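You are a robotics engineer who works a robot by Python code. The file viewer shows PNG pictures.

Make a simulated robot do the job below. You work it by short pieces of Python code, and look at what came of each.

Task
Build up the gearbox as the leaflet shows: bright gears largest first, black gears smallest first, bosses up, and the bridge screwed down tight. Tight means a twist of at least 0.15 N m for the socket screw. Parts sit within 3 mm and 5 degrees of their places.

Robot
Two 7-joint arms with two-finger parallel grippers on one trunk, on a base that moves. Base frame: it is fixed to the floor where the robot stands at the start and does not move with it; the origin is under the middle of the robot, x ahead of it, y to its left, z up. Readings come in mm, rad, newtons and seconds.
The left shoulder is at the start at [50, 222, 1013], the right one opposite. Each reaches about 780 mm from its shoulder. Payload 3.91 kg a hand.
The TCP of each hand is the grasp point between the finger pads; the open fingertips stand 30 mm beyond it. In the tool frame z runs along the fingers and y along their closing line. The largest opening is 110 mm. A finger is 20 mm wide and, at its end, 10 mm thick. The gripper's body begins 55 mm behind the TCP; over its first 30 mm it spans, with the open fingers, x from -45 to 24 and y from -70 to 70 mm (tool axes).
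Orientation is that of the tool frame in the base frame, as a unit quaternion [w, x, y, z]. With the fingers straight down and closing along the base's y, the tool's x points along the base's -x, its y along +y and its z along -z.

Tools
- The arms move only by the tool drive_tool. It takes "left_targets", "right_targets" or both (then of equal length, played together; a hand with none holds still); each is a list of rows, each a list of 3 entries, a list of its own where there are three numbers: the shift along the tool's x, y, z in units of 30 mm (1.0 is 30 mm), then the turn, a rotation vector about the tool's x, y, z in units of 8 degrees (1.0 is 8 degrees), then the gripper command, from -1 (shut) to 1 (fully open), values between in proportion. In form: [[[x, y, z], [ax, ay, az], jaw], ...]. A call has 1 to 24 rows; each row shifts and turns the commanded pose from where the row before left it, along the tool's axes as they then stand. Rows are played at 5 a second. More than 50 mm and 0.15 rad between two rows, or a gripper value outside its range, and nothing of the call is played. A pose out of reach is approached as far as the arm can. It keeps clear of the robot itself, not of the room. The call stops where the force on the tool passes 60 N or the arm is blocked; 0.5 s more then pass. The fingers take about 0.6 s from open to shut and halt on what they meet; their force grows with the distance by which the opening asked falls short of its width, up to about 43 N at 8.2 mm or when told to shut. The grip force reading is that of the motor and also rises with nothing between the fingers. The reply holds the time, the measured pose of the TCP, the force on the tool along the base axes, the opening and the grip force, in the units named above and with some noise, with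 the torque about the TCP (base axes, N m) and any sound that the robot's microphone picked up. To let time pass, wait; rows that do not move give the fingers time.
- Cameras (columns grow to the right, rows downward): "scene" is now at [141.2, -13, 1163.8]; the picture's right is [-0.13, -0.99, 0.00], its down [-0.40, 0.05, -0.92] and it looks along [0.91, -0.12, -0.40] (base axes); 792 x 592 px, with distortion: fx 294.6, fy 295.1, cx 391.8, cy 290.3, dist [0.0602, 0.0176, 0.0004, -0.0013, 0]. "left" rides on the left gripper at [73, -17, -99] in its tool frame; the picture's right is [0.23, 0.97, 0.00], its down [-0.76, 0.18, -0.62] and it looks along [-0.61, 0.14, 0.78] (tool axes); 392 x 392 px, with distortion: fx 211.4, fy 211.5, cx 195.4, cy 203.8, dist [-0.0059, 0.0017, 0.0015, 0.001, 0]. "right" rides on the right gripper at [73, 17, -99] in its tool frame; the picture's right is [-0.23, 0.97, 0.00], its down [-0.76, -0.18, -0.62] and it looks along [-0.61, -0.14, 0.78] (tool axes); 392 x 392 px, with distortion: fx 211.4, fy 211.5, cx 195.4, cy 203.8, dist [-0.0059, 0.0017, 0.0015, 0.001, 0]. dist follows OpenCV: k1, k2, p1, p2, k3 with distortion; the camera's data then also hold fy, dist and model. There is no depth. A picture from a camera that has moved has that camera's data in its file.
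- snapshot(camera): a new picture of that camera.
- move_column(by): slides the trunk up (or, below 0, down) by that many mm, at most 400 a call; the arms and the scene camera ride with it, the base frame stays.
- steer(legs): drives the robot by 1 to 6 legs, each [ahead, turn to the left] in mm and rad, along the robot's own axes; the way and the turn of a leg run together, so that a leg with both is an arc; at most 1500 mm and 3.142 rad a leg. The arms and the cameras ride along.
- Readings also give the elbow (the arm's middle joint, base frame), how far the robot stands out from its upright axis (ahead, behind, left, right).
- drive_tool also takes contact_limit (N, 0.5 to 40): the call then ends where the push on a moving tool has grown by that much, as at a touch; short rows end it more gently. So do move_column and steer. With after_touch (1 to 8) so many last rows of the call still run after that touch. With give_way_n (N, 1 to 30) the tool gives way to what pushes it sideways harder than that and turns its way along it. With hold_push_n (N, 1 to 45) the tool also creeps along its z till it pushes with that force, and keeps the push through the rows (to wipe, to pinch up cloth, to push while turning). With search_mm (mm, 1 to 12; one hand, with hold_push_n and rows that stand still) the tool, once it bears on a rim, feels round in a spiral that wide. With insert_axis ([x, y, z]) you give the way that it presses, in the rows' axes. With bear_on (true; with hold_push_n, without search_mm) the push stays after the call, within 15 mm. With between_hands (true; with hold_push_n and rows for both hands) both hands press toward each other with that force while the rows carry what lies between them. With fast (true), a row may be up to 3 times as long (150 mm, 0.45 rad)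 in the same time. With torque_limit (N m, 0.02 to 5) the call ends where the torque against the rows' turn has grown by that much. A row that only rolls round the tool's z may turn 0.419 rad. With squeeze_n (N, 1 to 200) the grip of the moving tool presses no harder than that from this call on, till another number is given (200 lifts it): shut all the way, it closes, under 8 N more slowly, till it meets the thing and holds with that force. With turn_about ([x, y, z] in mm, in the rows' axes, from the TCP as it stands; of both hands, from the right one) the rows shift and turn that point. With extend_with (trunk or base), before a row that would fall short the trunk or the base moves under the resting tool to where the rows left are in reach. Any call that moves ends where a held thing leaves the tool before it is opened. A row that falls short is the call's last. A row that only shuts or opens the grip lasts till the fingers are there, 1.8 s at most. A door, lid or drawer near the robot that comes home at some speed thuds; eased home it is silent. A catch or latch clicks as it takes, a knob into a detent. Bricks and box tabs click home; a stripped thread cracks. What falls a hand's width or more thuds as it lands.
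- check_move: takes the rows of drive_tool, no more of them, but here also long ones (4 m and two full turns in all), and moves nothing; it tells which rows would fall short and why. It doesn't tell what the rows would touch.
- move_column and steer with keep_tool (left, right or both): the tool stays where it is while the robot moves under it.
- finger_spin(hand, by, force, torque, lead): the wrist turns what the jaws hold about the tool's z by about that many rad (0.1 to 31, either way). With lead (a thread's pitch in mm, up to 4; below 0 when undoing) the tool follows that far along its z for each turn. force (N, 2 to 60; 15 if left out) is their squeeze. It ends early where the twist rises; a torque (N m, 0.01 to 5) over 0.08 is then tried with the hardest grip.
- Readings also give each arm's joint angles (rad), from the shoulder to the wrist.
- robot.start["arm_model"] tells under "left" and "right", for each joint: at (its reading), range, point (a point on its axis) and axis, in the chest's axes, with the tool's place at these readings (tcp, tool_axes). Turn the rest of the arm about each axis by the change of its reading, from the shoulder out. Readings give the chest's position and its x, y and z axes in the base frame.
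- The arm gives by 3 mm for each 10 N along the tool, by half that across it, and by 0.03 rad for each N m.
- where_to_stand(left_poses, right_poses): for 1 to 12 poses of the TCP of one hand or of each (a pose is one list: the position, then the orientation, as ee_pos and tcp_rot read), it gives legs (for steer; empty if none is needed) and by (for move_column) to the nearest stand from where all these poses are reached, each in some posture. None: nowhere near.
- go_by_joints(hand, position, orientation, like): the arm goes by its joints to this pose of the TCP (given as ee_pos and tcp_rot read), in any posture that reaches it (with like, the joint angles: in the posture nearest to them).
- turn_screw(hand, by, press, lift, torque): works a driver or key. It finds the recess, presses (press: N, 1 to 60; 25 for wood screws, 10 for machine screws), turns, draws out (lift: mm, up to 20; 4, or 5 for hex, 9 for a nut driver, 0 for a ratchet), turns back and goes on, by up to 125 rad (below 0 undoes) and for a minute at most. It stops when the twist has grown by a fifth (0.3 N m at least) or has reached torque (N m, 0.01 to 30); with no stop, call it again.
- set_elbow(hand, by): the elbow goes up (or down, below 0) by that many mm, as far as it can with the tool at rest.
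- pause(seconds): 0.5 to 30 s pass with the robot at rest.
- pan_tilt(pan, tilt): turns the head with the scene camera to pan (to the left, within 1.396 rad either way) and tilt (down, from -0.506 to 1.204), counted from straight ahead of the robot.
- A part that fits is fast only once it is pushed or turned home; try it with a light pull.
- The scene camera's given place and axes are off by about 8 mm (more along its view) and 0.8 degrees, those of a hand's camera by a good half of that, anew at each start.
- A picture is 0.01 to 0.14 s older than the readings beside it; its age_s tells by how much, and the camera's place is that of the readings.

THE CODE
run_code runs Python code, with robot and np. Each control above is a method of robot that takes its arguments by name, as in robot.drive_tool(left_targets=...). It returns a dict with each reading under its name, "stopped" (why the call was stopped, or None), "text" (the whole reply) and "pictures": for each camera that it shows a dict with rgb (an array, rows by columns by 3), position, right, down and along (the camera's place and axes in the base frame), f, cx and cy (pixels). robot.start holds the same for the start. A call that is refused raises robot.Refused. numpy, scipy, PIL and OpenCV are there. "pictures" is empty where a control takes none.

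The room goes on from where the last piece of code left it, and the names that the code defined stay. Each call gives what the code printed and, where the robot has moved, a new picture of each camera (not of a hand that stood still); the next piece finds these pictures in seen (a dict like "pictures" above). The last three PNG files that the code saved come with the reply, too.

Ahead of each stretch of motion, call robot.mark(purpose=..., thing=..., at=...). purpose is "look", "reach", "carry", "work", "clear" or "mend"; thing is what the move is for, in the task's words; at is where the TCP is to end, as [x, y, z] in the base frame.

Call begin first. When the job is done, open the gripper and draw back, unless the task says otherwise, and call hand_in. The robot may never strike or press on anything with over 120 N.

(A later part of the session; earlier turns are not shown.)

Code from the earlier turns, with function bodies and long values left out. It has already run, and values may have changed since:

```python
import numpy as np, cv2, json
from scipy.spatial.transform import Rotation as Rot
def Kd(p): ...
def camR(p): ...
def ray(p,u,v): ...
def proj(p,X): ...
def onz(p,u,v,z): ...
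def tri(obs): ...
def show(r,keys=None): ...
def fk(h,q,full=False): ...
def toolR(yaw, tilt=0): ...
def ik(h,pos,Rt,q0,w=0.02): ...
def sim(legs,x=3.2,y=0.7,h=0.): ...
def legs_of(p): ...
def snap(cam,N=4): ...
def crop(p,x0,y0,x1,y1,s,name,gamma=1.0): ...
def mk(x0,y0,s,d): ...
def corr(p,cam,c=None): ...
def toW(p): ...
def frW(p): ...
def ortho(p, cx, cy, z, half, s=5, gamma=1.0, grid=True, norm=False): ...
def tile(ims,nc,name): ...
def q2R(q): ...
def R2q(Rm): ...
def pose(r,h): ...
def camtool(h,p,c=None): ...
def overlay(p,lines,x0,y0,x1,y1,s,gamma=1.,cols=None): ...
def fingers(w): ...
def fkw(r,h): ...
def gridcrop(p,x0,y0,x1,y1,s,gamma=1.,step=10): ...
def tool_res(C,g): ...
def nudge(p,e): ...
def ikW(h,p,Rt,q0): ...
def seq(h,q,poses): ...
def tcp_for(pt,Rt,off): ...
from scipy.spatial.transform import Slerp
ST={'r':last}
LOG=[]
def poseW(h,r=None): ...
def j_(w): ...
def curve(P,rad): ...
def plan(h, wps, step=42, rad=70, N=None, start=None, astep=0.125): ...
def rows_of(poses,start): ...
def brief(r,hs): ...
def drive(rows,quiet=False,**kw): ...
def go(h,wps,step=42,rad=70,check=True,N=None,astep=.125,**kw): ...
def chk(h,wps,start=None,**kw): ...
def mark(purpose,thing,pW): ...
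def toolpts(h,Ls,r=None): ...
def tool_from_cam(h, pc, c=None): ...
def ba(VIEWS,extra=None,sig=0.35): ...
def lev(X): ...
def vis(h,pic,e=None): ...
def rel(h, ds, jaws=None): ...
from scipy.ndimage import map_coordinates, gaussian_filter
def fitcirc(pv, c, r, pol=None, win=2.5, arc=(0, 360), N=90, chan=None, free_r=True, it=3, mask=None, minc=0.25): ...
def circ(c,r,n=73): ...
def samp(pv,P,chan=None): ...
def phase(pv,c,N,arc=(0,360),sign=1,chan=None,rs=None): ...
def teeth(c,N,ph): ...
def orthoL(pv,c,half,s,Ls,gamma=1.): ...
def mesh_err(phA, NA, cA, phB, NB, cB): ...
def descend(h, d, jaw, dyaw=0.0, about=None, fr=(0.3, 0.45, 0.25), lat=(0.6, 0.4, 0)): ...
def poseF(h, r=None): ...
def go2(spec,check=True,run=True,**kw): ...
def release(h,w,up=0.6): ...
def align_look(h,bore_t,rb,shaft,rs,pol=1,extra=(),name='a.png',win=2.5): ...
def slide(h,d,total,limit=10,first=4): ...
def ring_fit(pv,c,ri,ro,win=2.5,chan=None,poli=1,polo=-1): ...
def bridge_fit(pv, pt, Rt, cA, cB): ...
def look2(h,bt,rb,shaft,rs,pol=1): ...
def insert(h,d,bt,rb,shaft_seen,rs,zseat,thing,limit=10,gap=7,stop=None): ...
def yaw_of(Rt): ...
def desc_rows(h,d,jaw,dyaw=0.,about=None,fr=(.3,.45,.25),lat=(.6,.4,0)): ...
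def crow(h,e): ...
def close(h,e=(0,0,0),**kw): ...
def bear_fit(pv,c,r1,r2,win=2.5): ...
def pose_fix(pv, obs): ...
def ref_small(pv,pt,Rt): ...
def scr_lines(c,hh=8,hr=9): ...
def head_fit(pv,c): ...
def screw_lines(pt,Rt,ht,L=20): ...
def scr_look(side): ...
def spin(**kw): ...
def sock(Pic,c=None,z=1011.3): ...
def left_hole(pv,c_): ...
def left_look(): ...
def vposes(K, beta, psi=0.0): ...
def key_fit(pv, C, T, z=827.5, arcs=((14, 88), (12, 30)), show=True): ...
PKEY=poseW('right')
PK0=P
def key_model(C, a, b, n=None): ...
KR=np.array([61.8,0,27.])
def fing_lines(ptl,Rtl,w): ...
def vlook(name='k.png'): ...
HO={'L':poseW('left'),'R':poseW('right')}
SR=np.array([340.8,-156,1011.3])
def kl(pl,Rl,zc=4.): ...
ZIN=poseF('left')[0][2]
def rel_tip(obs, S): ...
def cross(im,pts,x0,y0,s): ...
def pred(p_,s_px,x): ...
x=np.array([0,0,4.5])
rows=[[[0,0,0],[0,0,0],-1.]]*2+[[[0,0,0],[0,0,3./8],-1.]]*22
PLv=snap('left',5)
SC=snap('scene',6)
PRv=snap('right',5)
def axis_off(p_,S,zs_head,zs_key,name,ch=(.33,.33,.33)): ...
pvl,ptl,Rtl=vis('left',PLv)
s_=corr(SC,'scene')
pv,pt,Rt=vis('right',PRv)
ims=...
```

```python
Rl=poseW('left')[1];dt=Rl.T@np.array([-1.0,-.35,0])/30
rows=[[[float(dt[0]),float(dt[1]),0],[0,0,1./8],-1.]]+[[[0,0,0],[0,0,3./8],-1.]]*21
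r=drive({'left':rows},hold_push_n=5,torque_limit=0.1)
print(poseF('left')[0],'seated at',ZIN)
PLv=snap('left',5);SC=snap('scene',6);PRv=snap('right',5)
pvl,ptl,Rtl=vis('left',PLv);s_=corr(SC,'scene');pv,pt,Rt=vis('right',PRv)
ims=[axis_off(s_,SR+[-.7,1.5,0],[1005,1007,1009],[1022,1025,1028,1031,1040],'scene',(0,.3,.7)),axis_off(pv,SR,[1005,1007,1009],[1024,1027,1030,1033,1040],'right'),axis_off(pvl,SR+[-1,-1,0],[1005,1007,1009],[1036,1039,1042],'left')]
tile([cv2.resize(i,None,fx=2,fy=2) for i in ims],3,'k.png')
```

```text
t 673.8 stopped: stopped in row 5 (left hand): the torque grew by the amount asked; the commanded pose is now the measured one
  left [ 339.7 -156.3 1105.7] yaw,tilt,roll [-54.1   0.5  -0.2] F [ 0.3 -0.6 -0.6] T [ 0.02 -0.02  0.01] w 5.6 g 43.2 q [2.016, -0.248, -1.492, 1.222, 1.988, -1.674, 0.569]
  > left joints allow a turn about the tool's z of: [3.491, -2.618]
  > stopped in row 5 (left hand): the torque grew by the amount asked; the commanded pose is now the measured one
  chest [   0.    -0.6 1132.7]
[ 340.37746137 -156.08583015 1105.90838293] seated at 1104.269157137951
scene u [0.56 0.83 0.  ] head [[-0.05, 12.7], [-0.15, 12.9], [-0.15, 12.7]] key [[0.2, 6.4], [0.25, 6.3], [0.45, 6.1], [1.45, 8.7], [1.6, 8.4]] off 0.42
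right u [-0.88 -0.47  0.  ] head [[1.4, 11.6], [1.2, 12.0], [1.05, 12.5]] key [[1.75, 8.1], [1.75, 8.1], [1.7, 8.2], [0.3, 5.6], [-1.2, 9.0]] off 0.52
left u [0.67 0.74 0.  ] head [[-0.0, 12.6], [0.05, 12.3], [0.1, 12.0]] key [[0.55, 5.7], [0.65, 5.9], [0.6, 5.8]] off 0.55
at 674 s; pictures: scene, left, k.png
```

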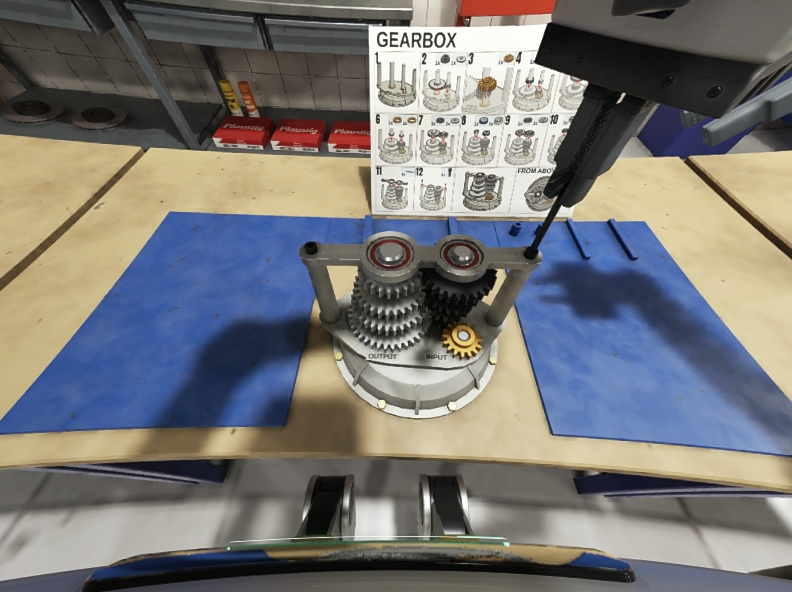

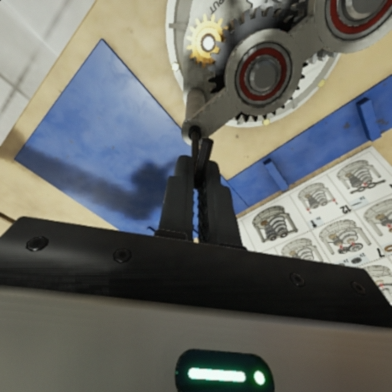

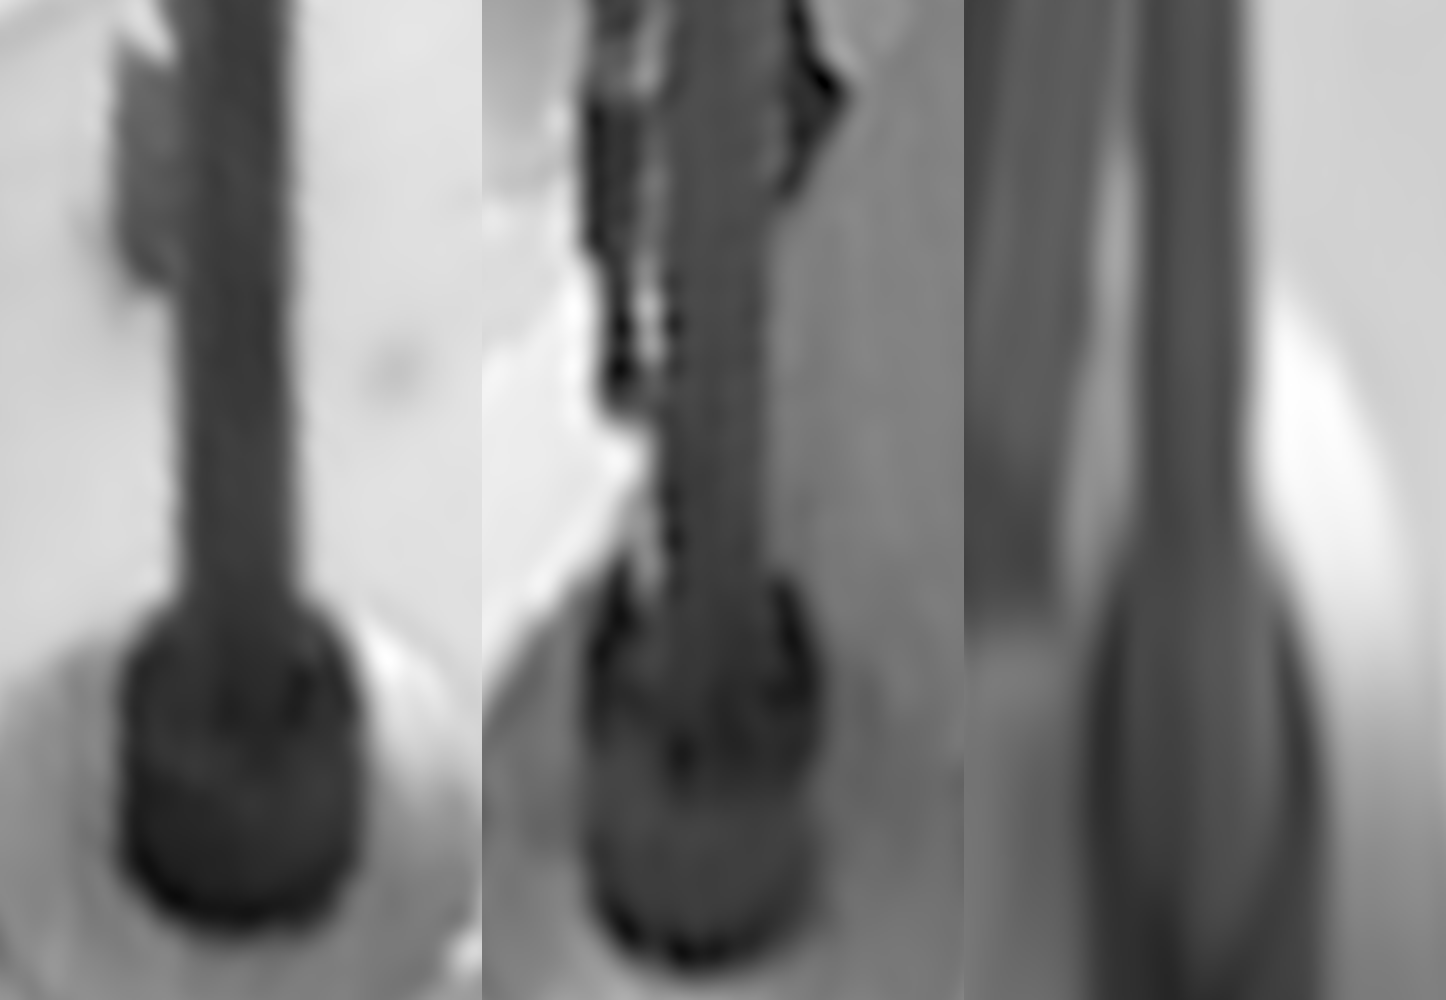

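```python
rows=[[[0,0,0],[0,0,0],-1.]]*3+[[[0,0,0],[0,0,3./8],-1.]]*21
r=drive({'left':rows},hold_push_n=6,torque_limit=0.3)
print(poseF('left')[0],'seated at',ZIN)
PLv=snap('left',5);SC=snap('scene',6);PRv=snap('right',5)
tile([crop(PLv,170,105,230,185,9,None,.6),crop(SC,515,195,575,275,9,None,.7),crop(PRv,90,50,150,130,9,None,.7)],3,'k.png')
```

```text
t 675.6 stopped: stopped in row 6 (left hand): the torque grew by the amount asked; the commanded pose is now the measured one
  left [ 339.3 -156.4 1105.2] yaw,tilt,roll [-59.1   0.5   0.1] F [-0.5 -0.3  0.1] T [ 0.01 -0.04  0.11] w 5.7 g 42.9 q [2.004, -0.248, -1.48, 1.229, 1.97, -1.681, 0.487]
  > left joints allow a turn about the tool's z of: [3.491, -2.618]
  > stopped in row 6 (left hand): the torque grew by the amount asked; the commanded pose is now the measured one
  chest [  -0.1   -0.7 1132.7]
[ 339.80159608 -156.17615008 1105.07244363] seated at 1104.269157137951
at 676 s; pictures: scene, left, k.png
```

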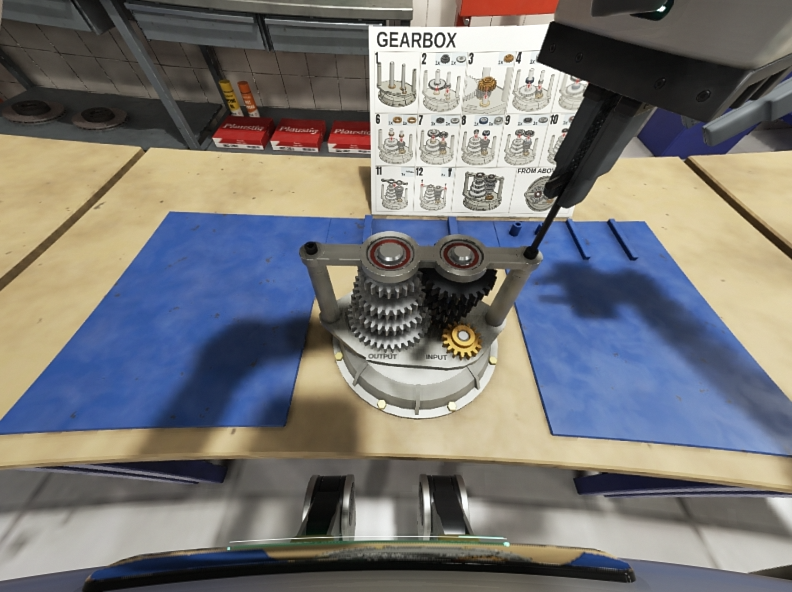

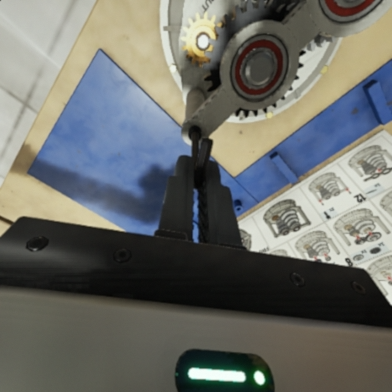

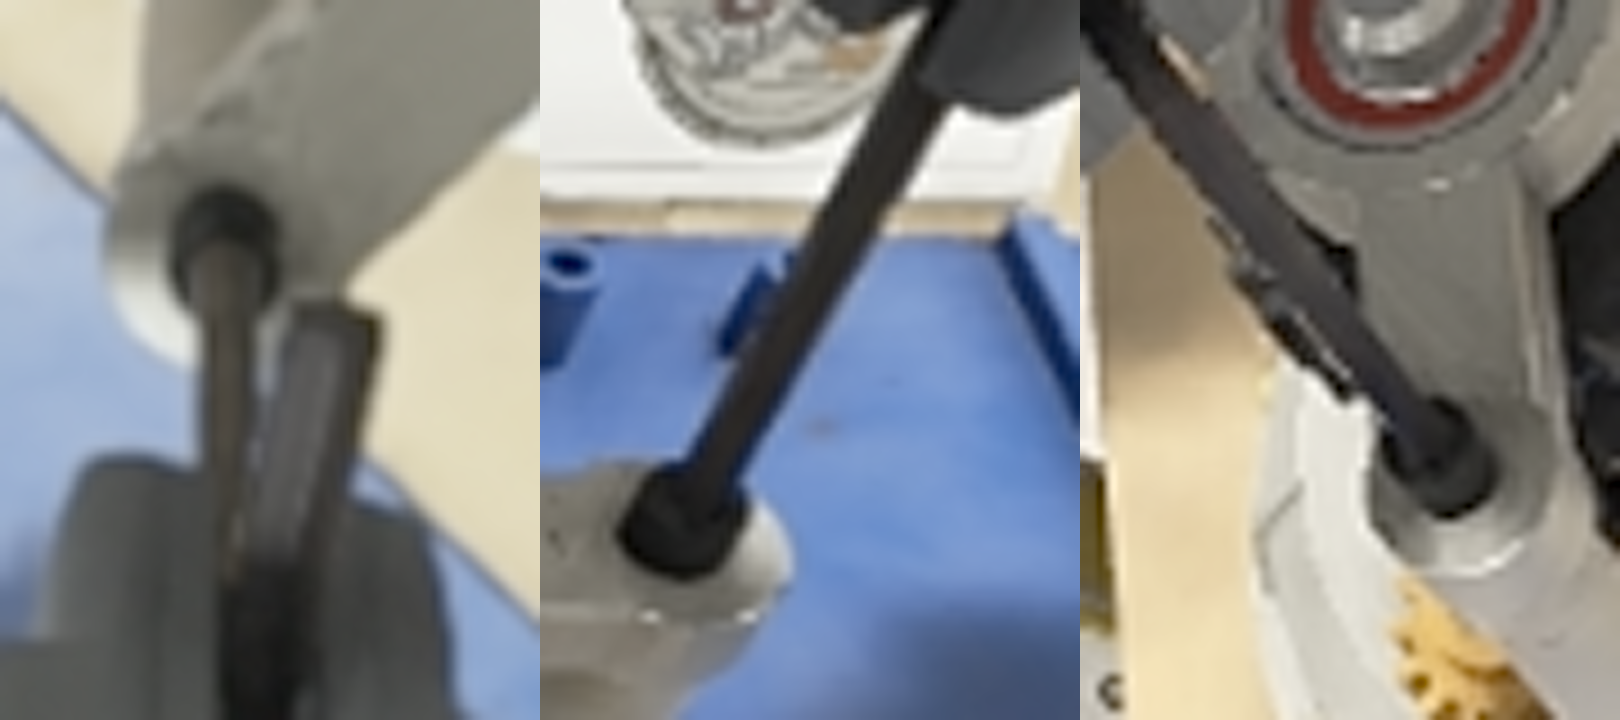

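```python
p0,R0=poseW('left');mark('clear','socket screw',p0+[0,0,12])
rows=[[[0,0,0],[0,0,-3.5/8],-1.],[[0,0,-2/30],[0,0,-1./8],-1.],[[0,0,-4/30],[0,0,0],-1.],[[0,0,-5/30],[0,0,0],-1.]]
r=drive({'left':rows},contact_limit=10)
def hand_pts(p,R_,side,key=False):
    g=[[x_,y_,z_] for x_ in(-10,10) for y_ in(-26,26) for z_ in(-55,-25,0,30)]
    g+=[[x_,y_,z_] for x_ in(-45,-10,24) for y_ in(-70,-35,0,35,70) for z_ in(-55,-85,-115)]
    g+=[[50*np.cos(t),50*np.sin(t),z_] for t in np.arange(0,6.2,.8) for z_ in(-140,-190,-230)]
    g+=[[85+dx,side*17+dy,-112+dz] for dx in(-28,28) for dy in(-24,24) for dz in(-28,28)]
    if key: g+=[[0,0,z_] for z_ in(50,75,98)]+[[33,0,5]]
    return p+np.array(g,float)@R_.T
if r['stopped'] is None:
    p0,R0=poseW('left');pL,RL=HO['L'];pR,RR=HO['R']
    wL=[(p0+[6,22,18],None,None),(pL,RL,None)]
    pl_,sl_=plan('left',wL,rad=18,astep=.13);N=len(pl_)
    pr_,sr_=plan('right',[(pR-38*RR[:,2]+[0,-12,8],RR,None),(pR-38*RR[:,2],RR,22)],N=8)
    lag=max(N-8+2,0);pr_=[(sr_[0],sr_[1],24)]*lag+pr_;pl_=pl_+[pl_[-1]]*(len(pr_)-N)
    from scipy.spatial.distance import cdist
    print([int(cdist(hand_pts(a[0],a[1],-1,True),hand_pts(b[0],b[1],1)).min()) for a,b in zip(pl_,pr_)])
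    print('tip z',[int((a[0]+a[1][:,2]*98)[2]) for a in pl_])
    rowsL=rows_of(pl_,sl_);rowsR=rows_of(pr_,sr_)
    print(robot.check_move(left_targets=rowsL,right_targets=rowsR)['text'])
```

```text
t 676.8 stopped: None
  left [ 340.3 -156.5 1116.8] yaw,tilt,roll [-54.9   0.6   0. ] F [-0.1 -0.7 -0.4] T [-0.02 -0.02  0.  ] w 5.6 g 42.7 q [2.025, -0.255, -1.466, 1.199, 1.983, -1.702, 0.55]
  > left joints allow a turn about the tool's z of: [3.491, -2.618]
  chest [  -0.1   -0.7 1132.8]
[111, 119, 123, 130, 141, 153, 154, 136, 120, 102, 87, 67, 42, 33]
tip z [1030, 1034, 1034, 1033, 1033, 1034, 1035, 1037, 1039, 1041, 1044, 1046, 1046, 1046]
every row is in reach
at 677 s; pictures: scene, left
```

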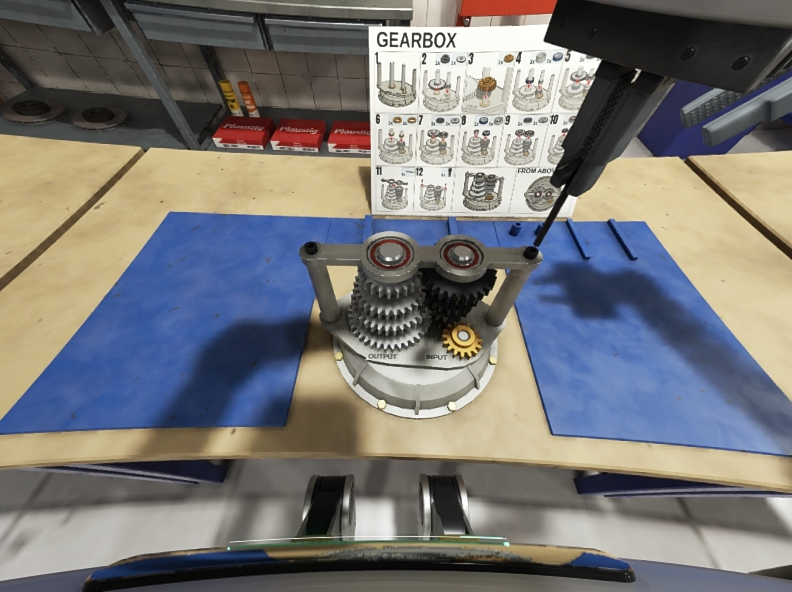

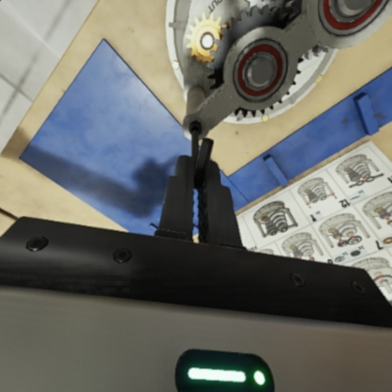

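```python
mark('carry','hex key',pL)
r=drive({'left':rowsL,'right':rowsR})
def vlook2():
    PRv=snap('right',4);PLv=snap('left',4)
    pv,pt,Rt=vis('right',PRv);pvl,ptl,Rtl=vis('left',PLv)
    C=ptl+Rtl@np.array([.3,0,5.5]);print('corner in right tool',(Rt.T@(C-pt)).round(2),'a',(Rt.T@Rtl[:,2]).round(3))
    Ls=key_model(C,Rtl[:,2],Rtl[:,0]);Fr=fing_lines(pt,Rt,ST['r']['right_gripper_width'])
    tile([overlay(pv,Ls,90,30,270,240,4.5,.7),overlay(pvl,Fr,90,70,260,220,5,.7)],2,'k.png')
    return pv,pt,Rt,pvl,ptl,Rtl
pv,pt,Rt,pvl,ptl,Rtl=vlook2()
```

```text
t 680.2 stopped: None
  left [ 417.8  -28.1 1115.7] yaw,tilt,roll [  0.2   0.1 -44.9] F [-0.4 -0.8  0.1] T [0.01 0.   0.01] w 5.6 g 42.7 q [1.726, 0.56, -1.381, 1.768, 2.018, -1.066, 1.208]
  right [ 415.2 -123.  1112. ] yaw,tilt,roll [-90.  -44.8  -0. ] F [ 0.1 -0.8  1.1] T [0.   0.   0.01] w 21.9 g 0.0 q [1.503, 0.942, -1.096, 1.848, -1.031, 1.346, -0.614]
  > left joints allow a turn about the tool's z of: [4.189, -2.269]
  > right joints allow a turn about the tool's z of: [3.84, -2.443]
  chest [   0.4   -0.1 1133.5]
corner in right tool [64.49 -0.89 65.58] a [-1.     0.004  0.008]
at 680 s; pictures: scene, right, left, k.png
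```

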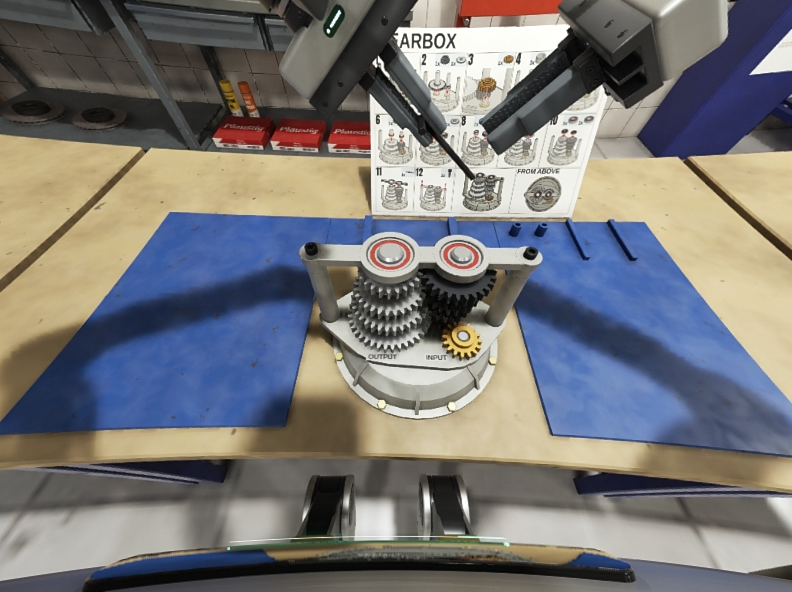

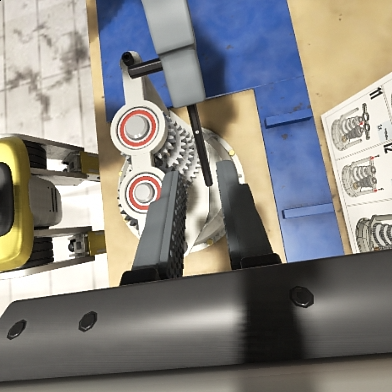

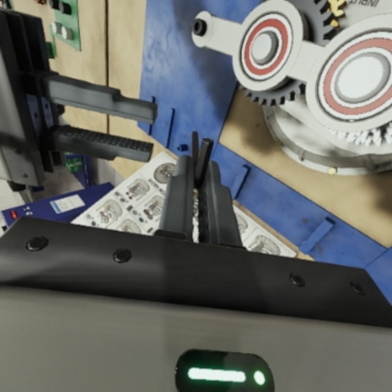

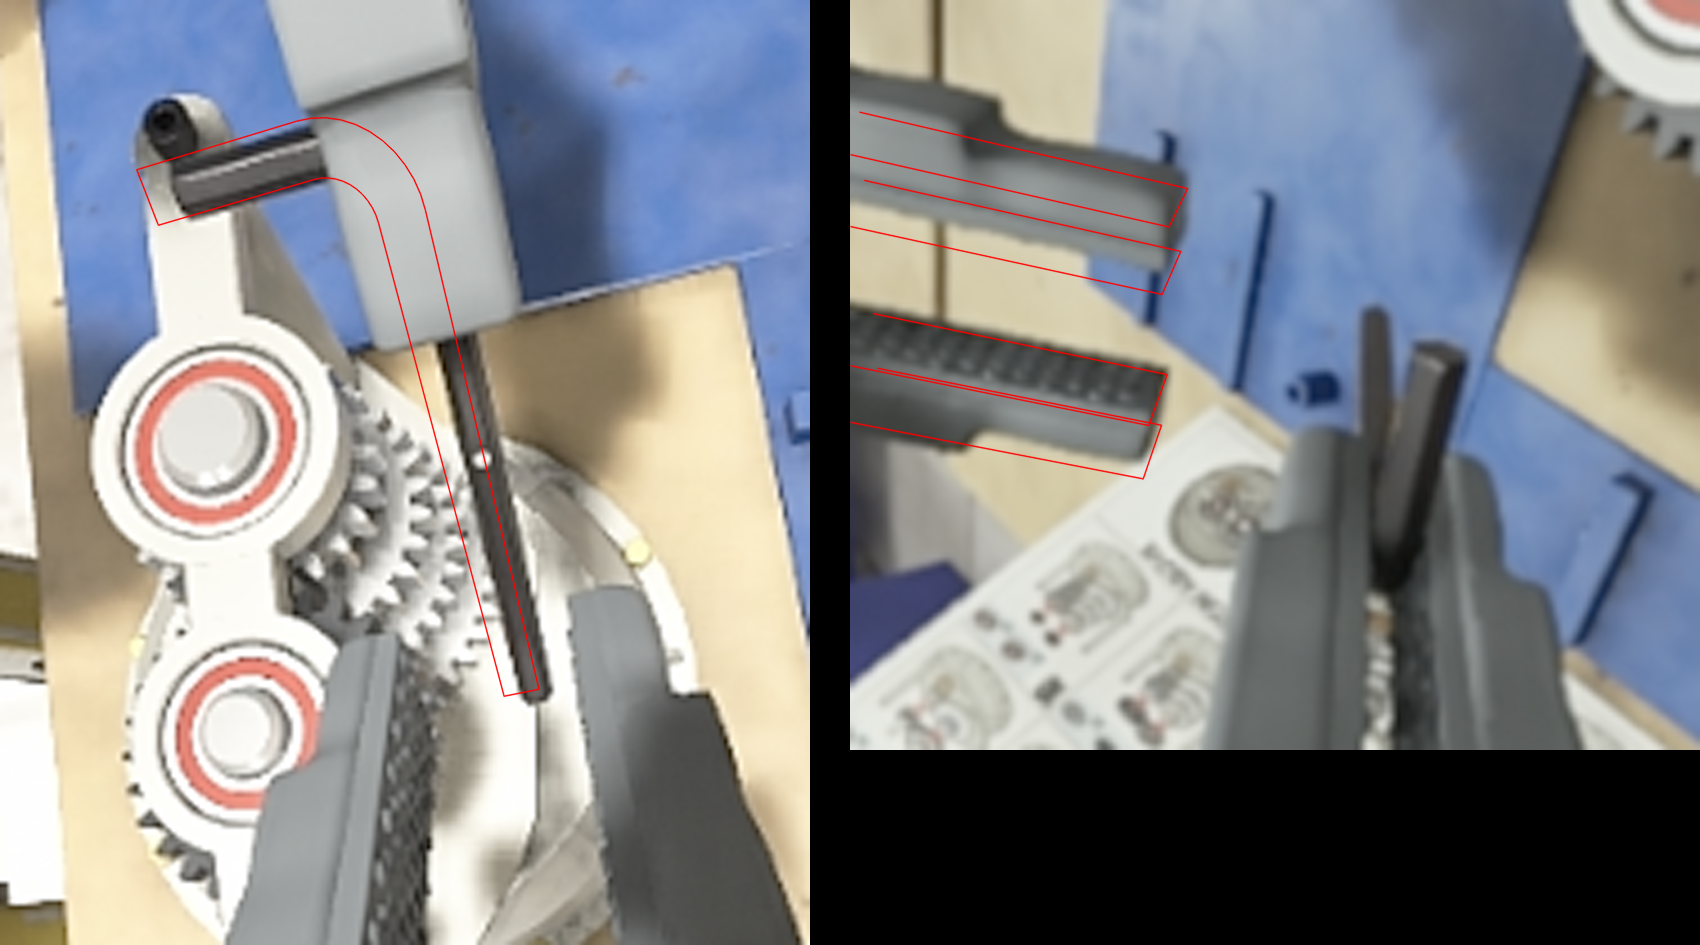

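```python
Rr=poseW('right')[1];mark('reach','hex key',poseW('right')[0]+Rr@np.array([2,2,39.]))
r=drive({'right':rel('right',[Rr@np.array([1.3,1.3,13]),Rr@np.array([.6,.7,18]),Rr@np.array([0,0,8.])],[20,17,15])})
pv,pt,Rt,pvl,ptl,Rtl=vlook2()
tile([overlay(pv,key_model(pt+Rt@KR,-Rt[:,0],-Rt[:,1]),90,50,270,240,4.5,.7),crop(pvl,130,90,240,200,7,None,.7)],2,'k.png')
```

```text
t 681.5 stopped: None
  right [ 416.8  -94.8 1085.1] yaw,tilt,roll [-89.8 -44.8  -0.1] F [-0.2 -0.4  0.6] T [ 0.01 -0.01  0.02] w 14.8 g 0.0 q [1.459, 0.89, -1.134, 1.88, -1.105, 1.267, -0.581]
  > right joints allow a turn about the tool's z of: [4.363, -2.443]
  chest [   0.4   -0.1 1133.5]
corner in right tool [63.44 -2.74 24.87] a [-1.     0.003  0.008]
at 681 s; pictures: scene, right, k.png
```

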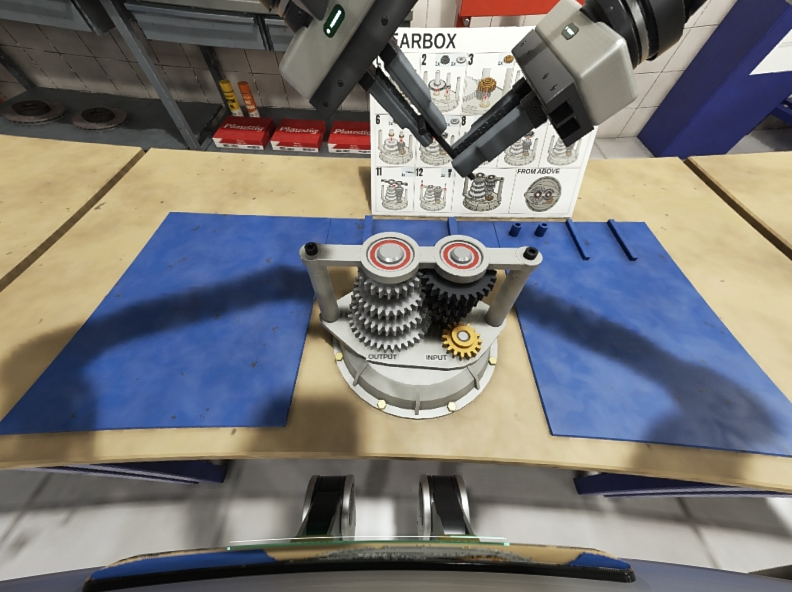

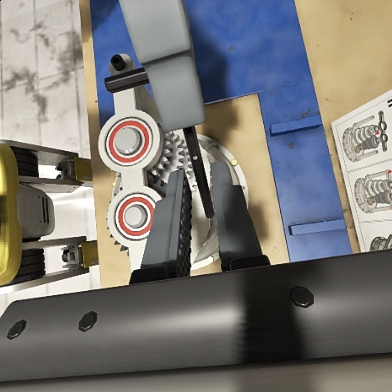

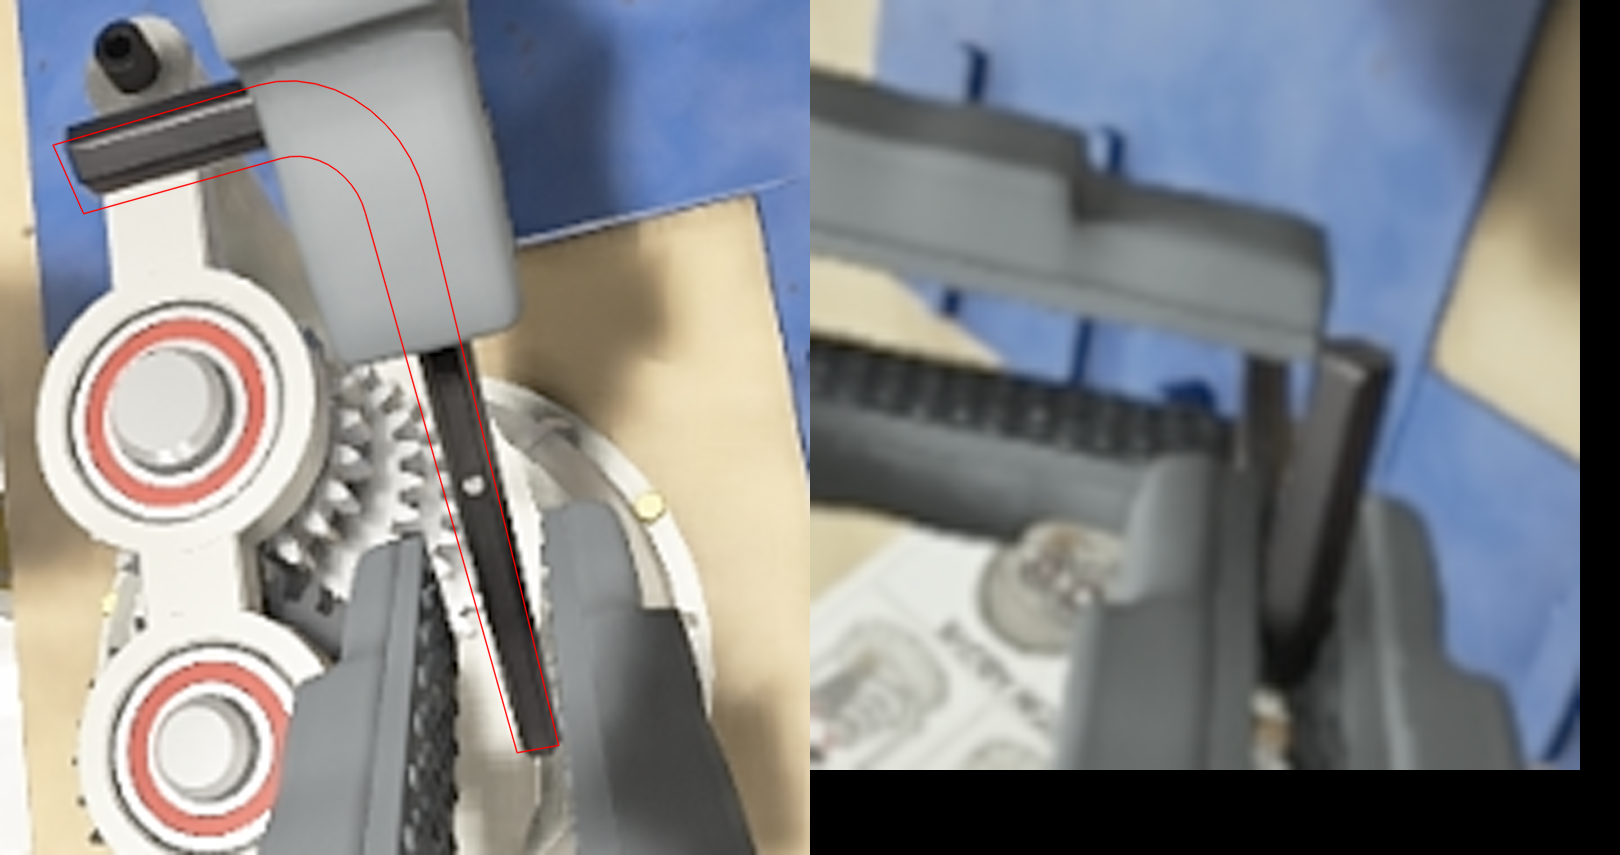

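```python
Rr=poseW('right')[1]
r=close('right',Rr@np.array([0,.75,0]));brief(r,['left'])
if 4<r['right_gripper_width']<7.5 and r['right_grip_force']>35:
    mark('clear','hex key',poseW('left')[0]+[0,45,45])
    r=drive({'left':rel('left',[[0,0,0]]*2,[26,26])});brief(r,['right'])
    PRv=snap('right',4);pv,pt,Rt=vis('right',PRv);PLv=snap('left',3)
    tile([overlay(pv,key_model(pt+Rt@KR,-Rt[:,0],-Rt[:,1]),90,50,270,240,4.5,.7),crop(PLv,130,90,240,200,7,None,.7)],2,'k.png')
```

```text
t 682.2 stopped: None
  right [ 417.6  -96.6 1085.7] yaw,tilt,roll [-90.1 -44.8  -0.2] F [ 0.  -1.7  0.1] T [ 0.04 -0.01  0.02] w 5.3 g 42.6 q [1.459, 0.887, -1.134, 1.874, -1.107, 1.265, -0.583]
  > right joints allow a turn about the tool's z of: [4.363, -2.443]
  chest [   0.3   -0.1 1133.5]
t 682.2 stopped: None
  left [ 417.9  -27.7 1115.8] yaw,tilt,roll [  0.3   0.2 -44.9] F [ 0.3  1.1 -0.6] T [ 0.05 -0.02  0.03] w 5.6 g 43.0 q [1.726, 0.562, -1.381, 1.768, 2.016, -1.068, 1.208]
  > right joints allow a turn about the tool's z of: [4.363, -2.443]
  chest [   0.3   -0.1 1133.5]
t 683.0 stopped: None
  left [ 418.2  -28.5 1114.4] yaw,tilt,roll [  0.2   0.3 -45.3] F [-2.   0.2  0.6] T [-0.02 -0.02  0.03] w 26.4 g 0.1 q [1.723, 0.564, -1.381, 1.773, 2.014, -1.061, 1.208]
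  > left joints allow a turn about the tool's z of: [4.189, -2.269]
  chest [   0.3    0.  1133.5]
t 683.0 stopped: None
  right [ 416.9  -94.7 1085.5] yaw,tilt,roll [-90.  -44.6  -0.1] F [ 0.  -0.9 -0.5] T [-0.08  0.   -0.01] w 5.3 g 43.5 q [1.459, 0.885, -1.134, 1.874, -1.107, 1.265, -0.581]
  > left joints allow a turn about the tool's z of: [4.189, -2.269]
  chest [   0.3    0.  1133.5]
at 683 s; pictures: scene, right, left, k.png
```

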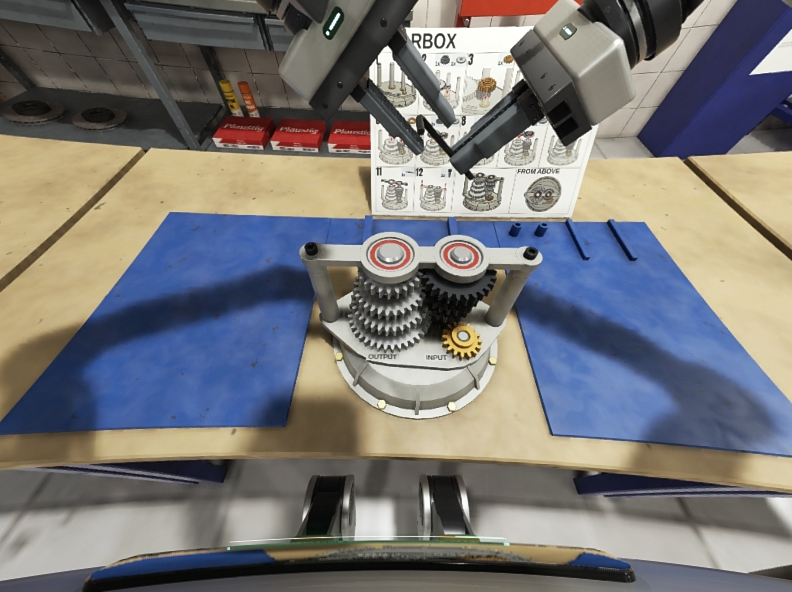

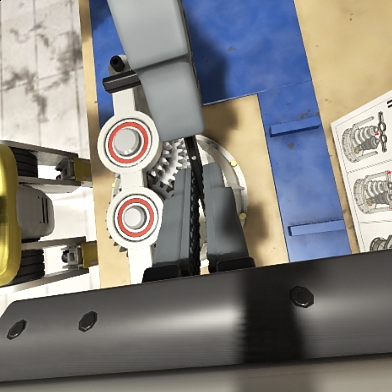

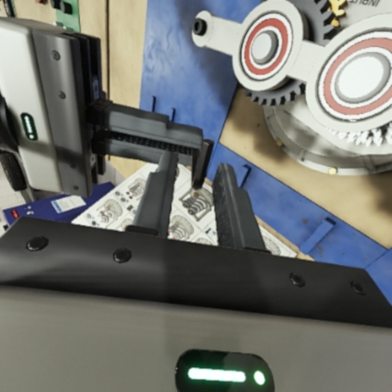

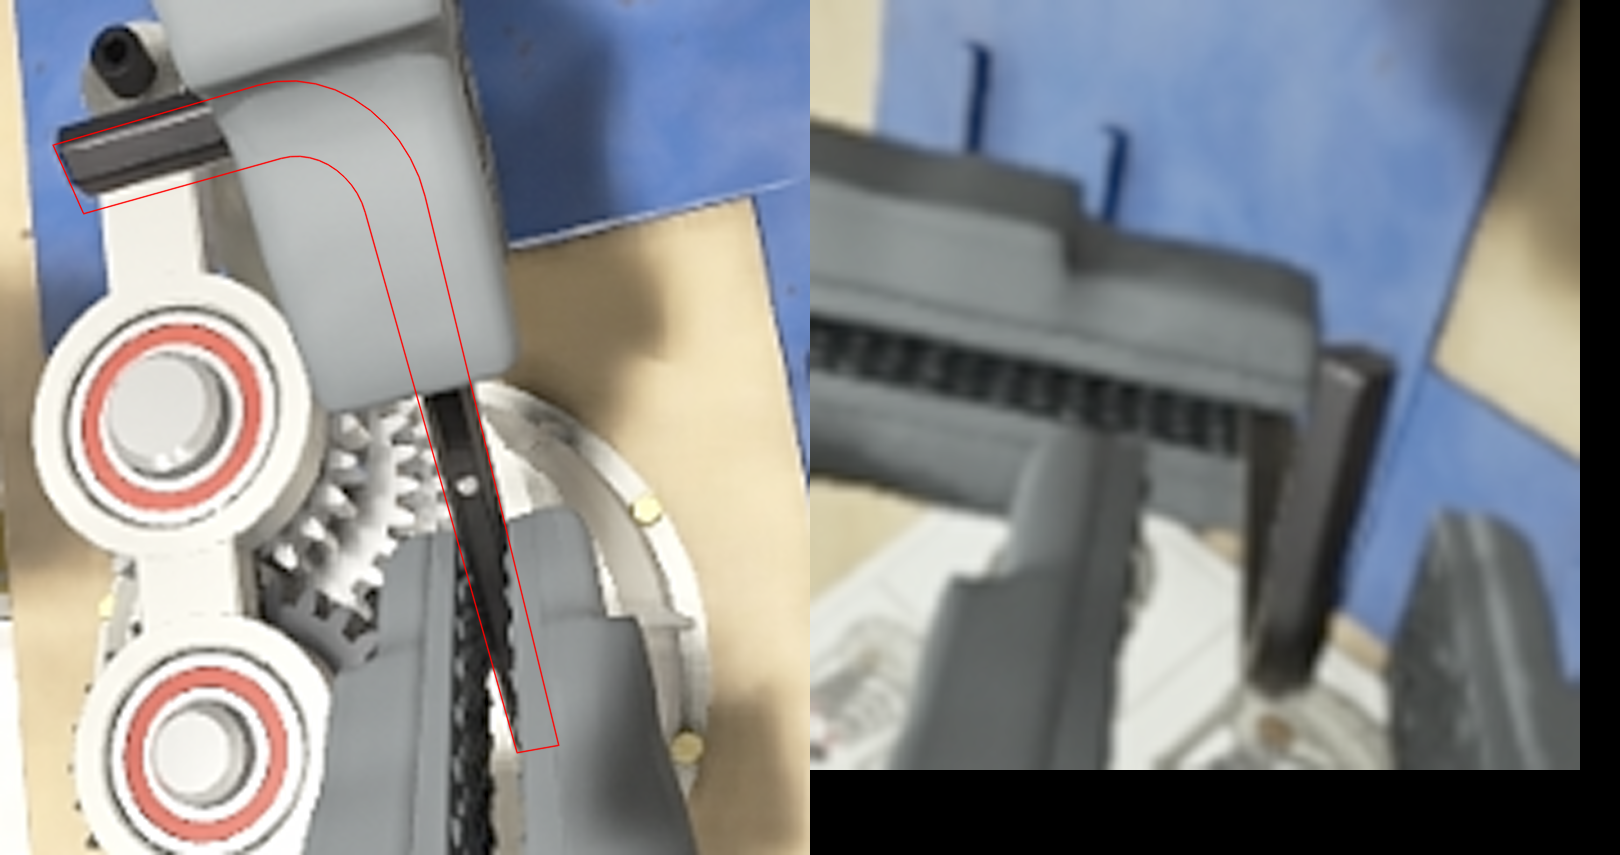

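```python
pl0,Rl0=poseW('left');p0,R0=poseW('right')
wL=[(pl0-85*Rl0[:,2],None,30),(np.array([390,290,1130.]),None,80)]
pk,Rk=PKEY;Rmid=Slerp([0,1],Rot.from_matrix([Rk,R0]))(.6).as_matrix()
wR=[(np.array([415,-255,1080.]),Rmid,None),(pk+[0,0,90],Rk,None),(pk+[0,0,9],Rk,None)]
pl_,sl_=plan('left',wL,rad=40,step=36);pr_,sr_=plan('right',wR,rad=70,step=36,astep=.12)
pr_=[(sr_[0],sr_[1],0.)]*2+pr_;pl_=pl_+[pl_[-1]]*(len(pr_)-len(pl_))
rowsL=rows_of(pl_,sl_);rowsR=rows_of(pr_,sr_);print(len(rowsR),[x[2] for x in rowsR][:4])
c=robot.check_move(left_targets=rowsL,right_targets=rowsR)['text'];print(c)
if 'every row is in reach' in c:
    mark('carry','hex key',pk)
    r=drive({'left':rowsL,'right':rowsR})
    z=poseF('right')[0][2];print(z)
    if r['stopped'] is None and r['right_gripper_width']>4:
        h_=z-853.
        r=drive({'right':rel('right',[[0,0,-(h_-6)]]+[[0,0,-1.5]]*5)},contact_limit=2.5);print(poseF('right')[0])
        PRv=snap('right',4);pv,pt,Rt=vis('right',PRv)
        tile([overlay(pv,key_model(pt+Rt@KR,-Rt[:,0],-Rt[:,1]),90,40,290,230,4,.7),crop(PK0,90,40,290,230,4,None,.7)],2,'k.png')
```

```text
19 [-1.0, -1.0, -1.0, -1.0]
every row is in reach
t 687.2 stopped: None
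  left [ 390.5  293.  1129.4] yaw,tilt,roll [  0.3   0.2 -45.2] F [0.6 1.1 0.7] T [0.01 0.03 0.01] w 80.3 g 0.0 q [1.573, 1.332, -1.15, 1.702, 2.347, -1.611, 0.56]
  right [ 408.4 -294.7  861.1] yaw,tilt,roll [-174.8   -0.1   -0.8] F [-1.1 -0.7 -0.6] T [ 0.03 -0.01  0.01] w 5.3 g 43.0 q [1.288, 1.122, -1.508, 1.888, -1.738, 1.415, 0.684]
  > left joints allow a turn about the tool's z of: [3.665, -2.443]
  > right joints allow a turn about the tool's z of: [2.269, -3.665]
  chest [  -0.3    0.4 1136.2]
861.3156221777258
t 688.9 stopped: stopped in row 6 (right hand): the force on the tool changed by as much as was asked; the commanded pose now lies on the row's line, as far along as the tool got
  right [ 409.2 -292.9  854.4] yaw,tilt,roll [-174.8   -0.1   -0.8] F [-1.1 -0.5  0.8] T [0.01 0.04 0.03] w 5.3 g 43.0 q [1.276, 1.114, -1.511, 1.88, -1.749, 1.405, 0.684]
  > right joints allow a turn about the tool's z of: [2.269, -3.665]
  > stopped in row 6 (right hand): the force on the tool changed by as much as was asked; the commanded pose now lies on the row's line, as far along as the tool got
  chest [  -0.4    0.5 1136.1]
[ 409.15353817 -292.68760754  855.07815717]
at 689 s; pictures: scene, right, left, k.png
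```

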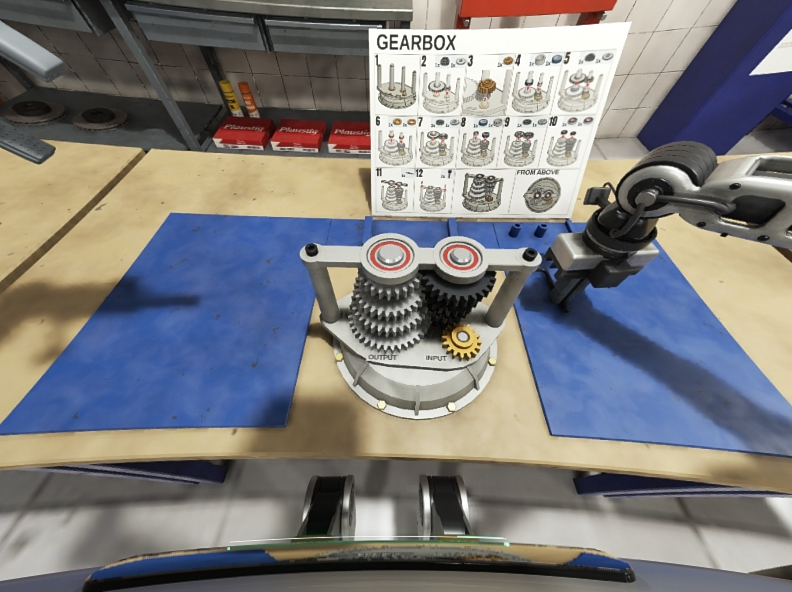

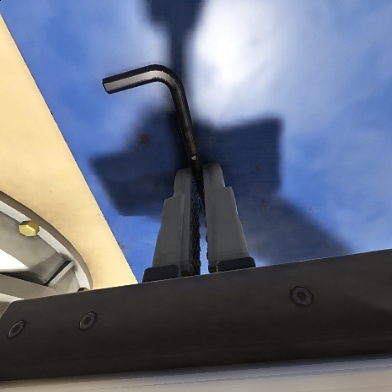

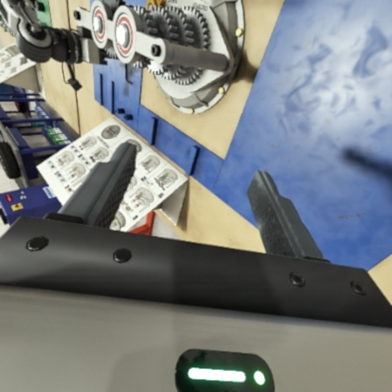

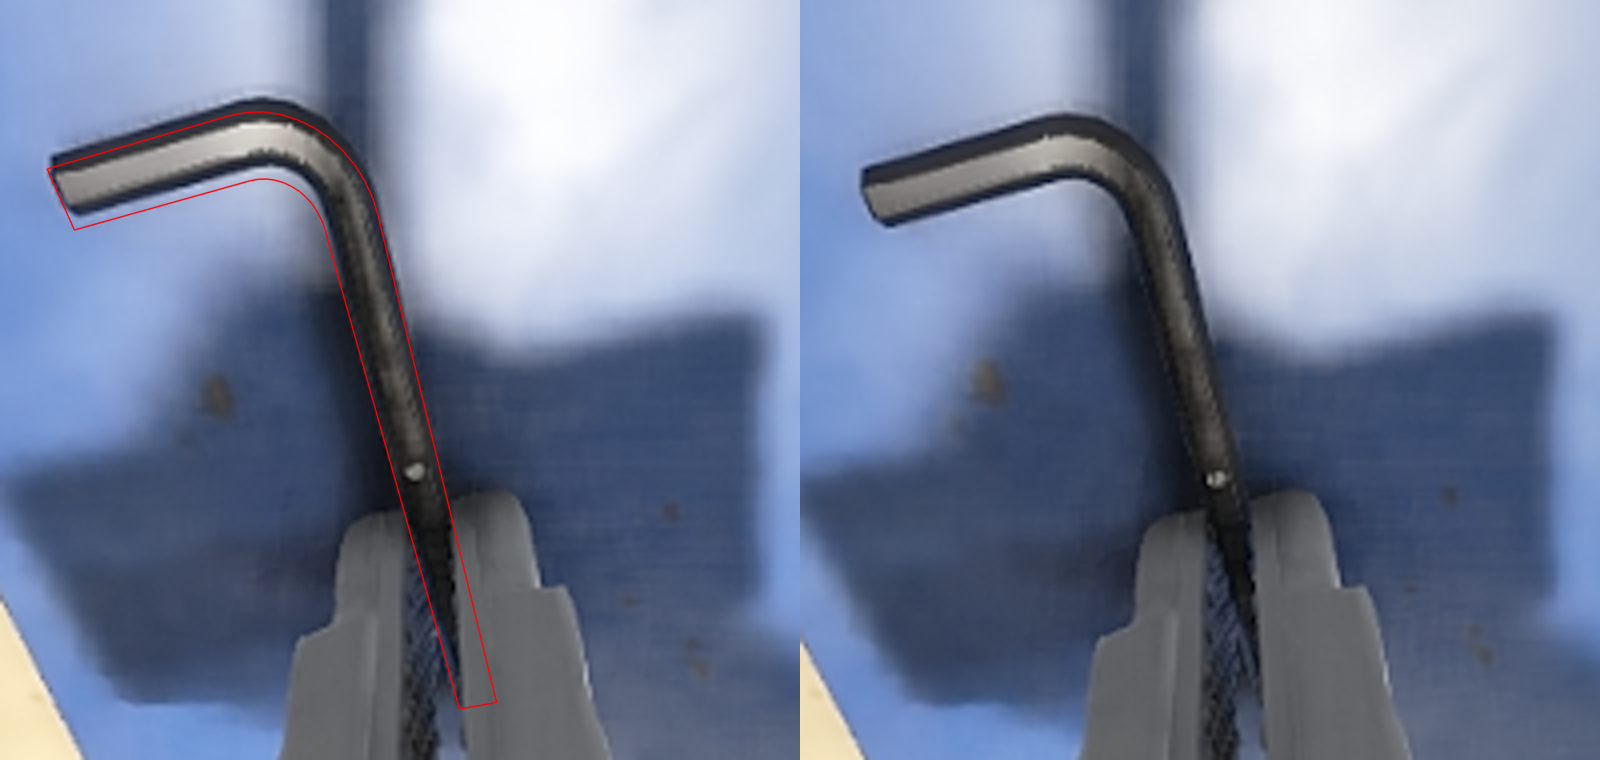

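```python
p0,R0=poseW('right');END=np.array([395,-380,1020.])
mark('clear','hex key',END)
release('right',22,up=1.)
p0,R0=poseW('right')
r=go('right',[(p0+[0,0,80],None,30),(END,None,80)],rad=50)
SC=snap('scene',10);PRv=snap('right',4);PLv=snap('left',4)
crop(SC,280,195,600,430,5,'f1.png',.9)
tile([crop(SC,370,45,630,220,6,None,1.2)],1,'f2.png')
tile([crop(PLv,60,0,260,130,5,None,.8)],1,'f3.png')
print([ (x.get('time_s'),l) for x in LOG for l in x['text'].split('\n') if any(w in l.lower() for w in('sound','thud','crack','click','heard','microphone'))])
```

```text
t 689.8 stopped: None
  right [ 408.6 -293.3  855.9] yaw,tilt,roll [-174.8   -0.1   -0.8] F [ 0.  -0.1  0.1] T [ 0.01 -0.02 -0.03] w 21.6 g 0.0 q [1.278, 1.117, -1.511, 1.885, -1.747, 1.407, 0.688]
  > right joints allow a turn about the tool's z of: [2.269, -3.665]
  chest [  -0.4    0.4 1136.1]
t 691.6 stopped: None
  right [ 392.4 -375.  1022.4] yaw,tilt,roll [-174.9   -0.3   -0.6] F [ 0.3 -1.  -0.1] T [-0.01  0.02  0.04] w 79.4 g 0.1 q [1.545, 1.316, -1.285, 1.857, -1.496, 1.813, 0.461]
  > right joints allow a turn about the tool's z of: [2.443, -3.316]
  chest [  -0.3    0.5 1136.1]
[]
at 692 s; pictures: scene, right, f1.png, f2.png, f3.png
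```

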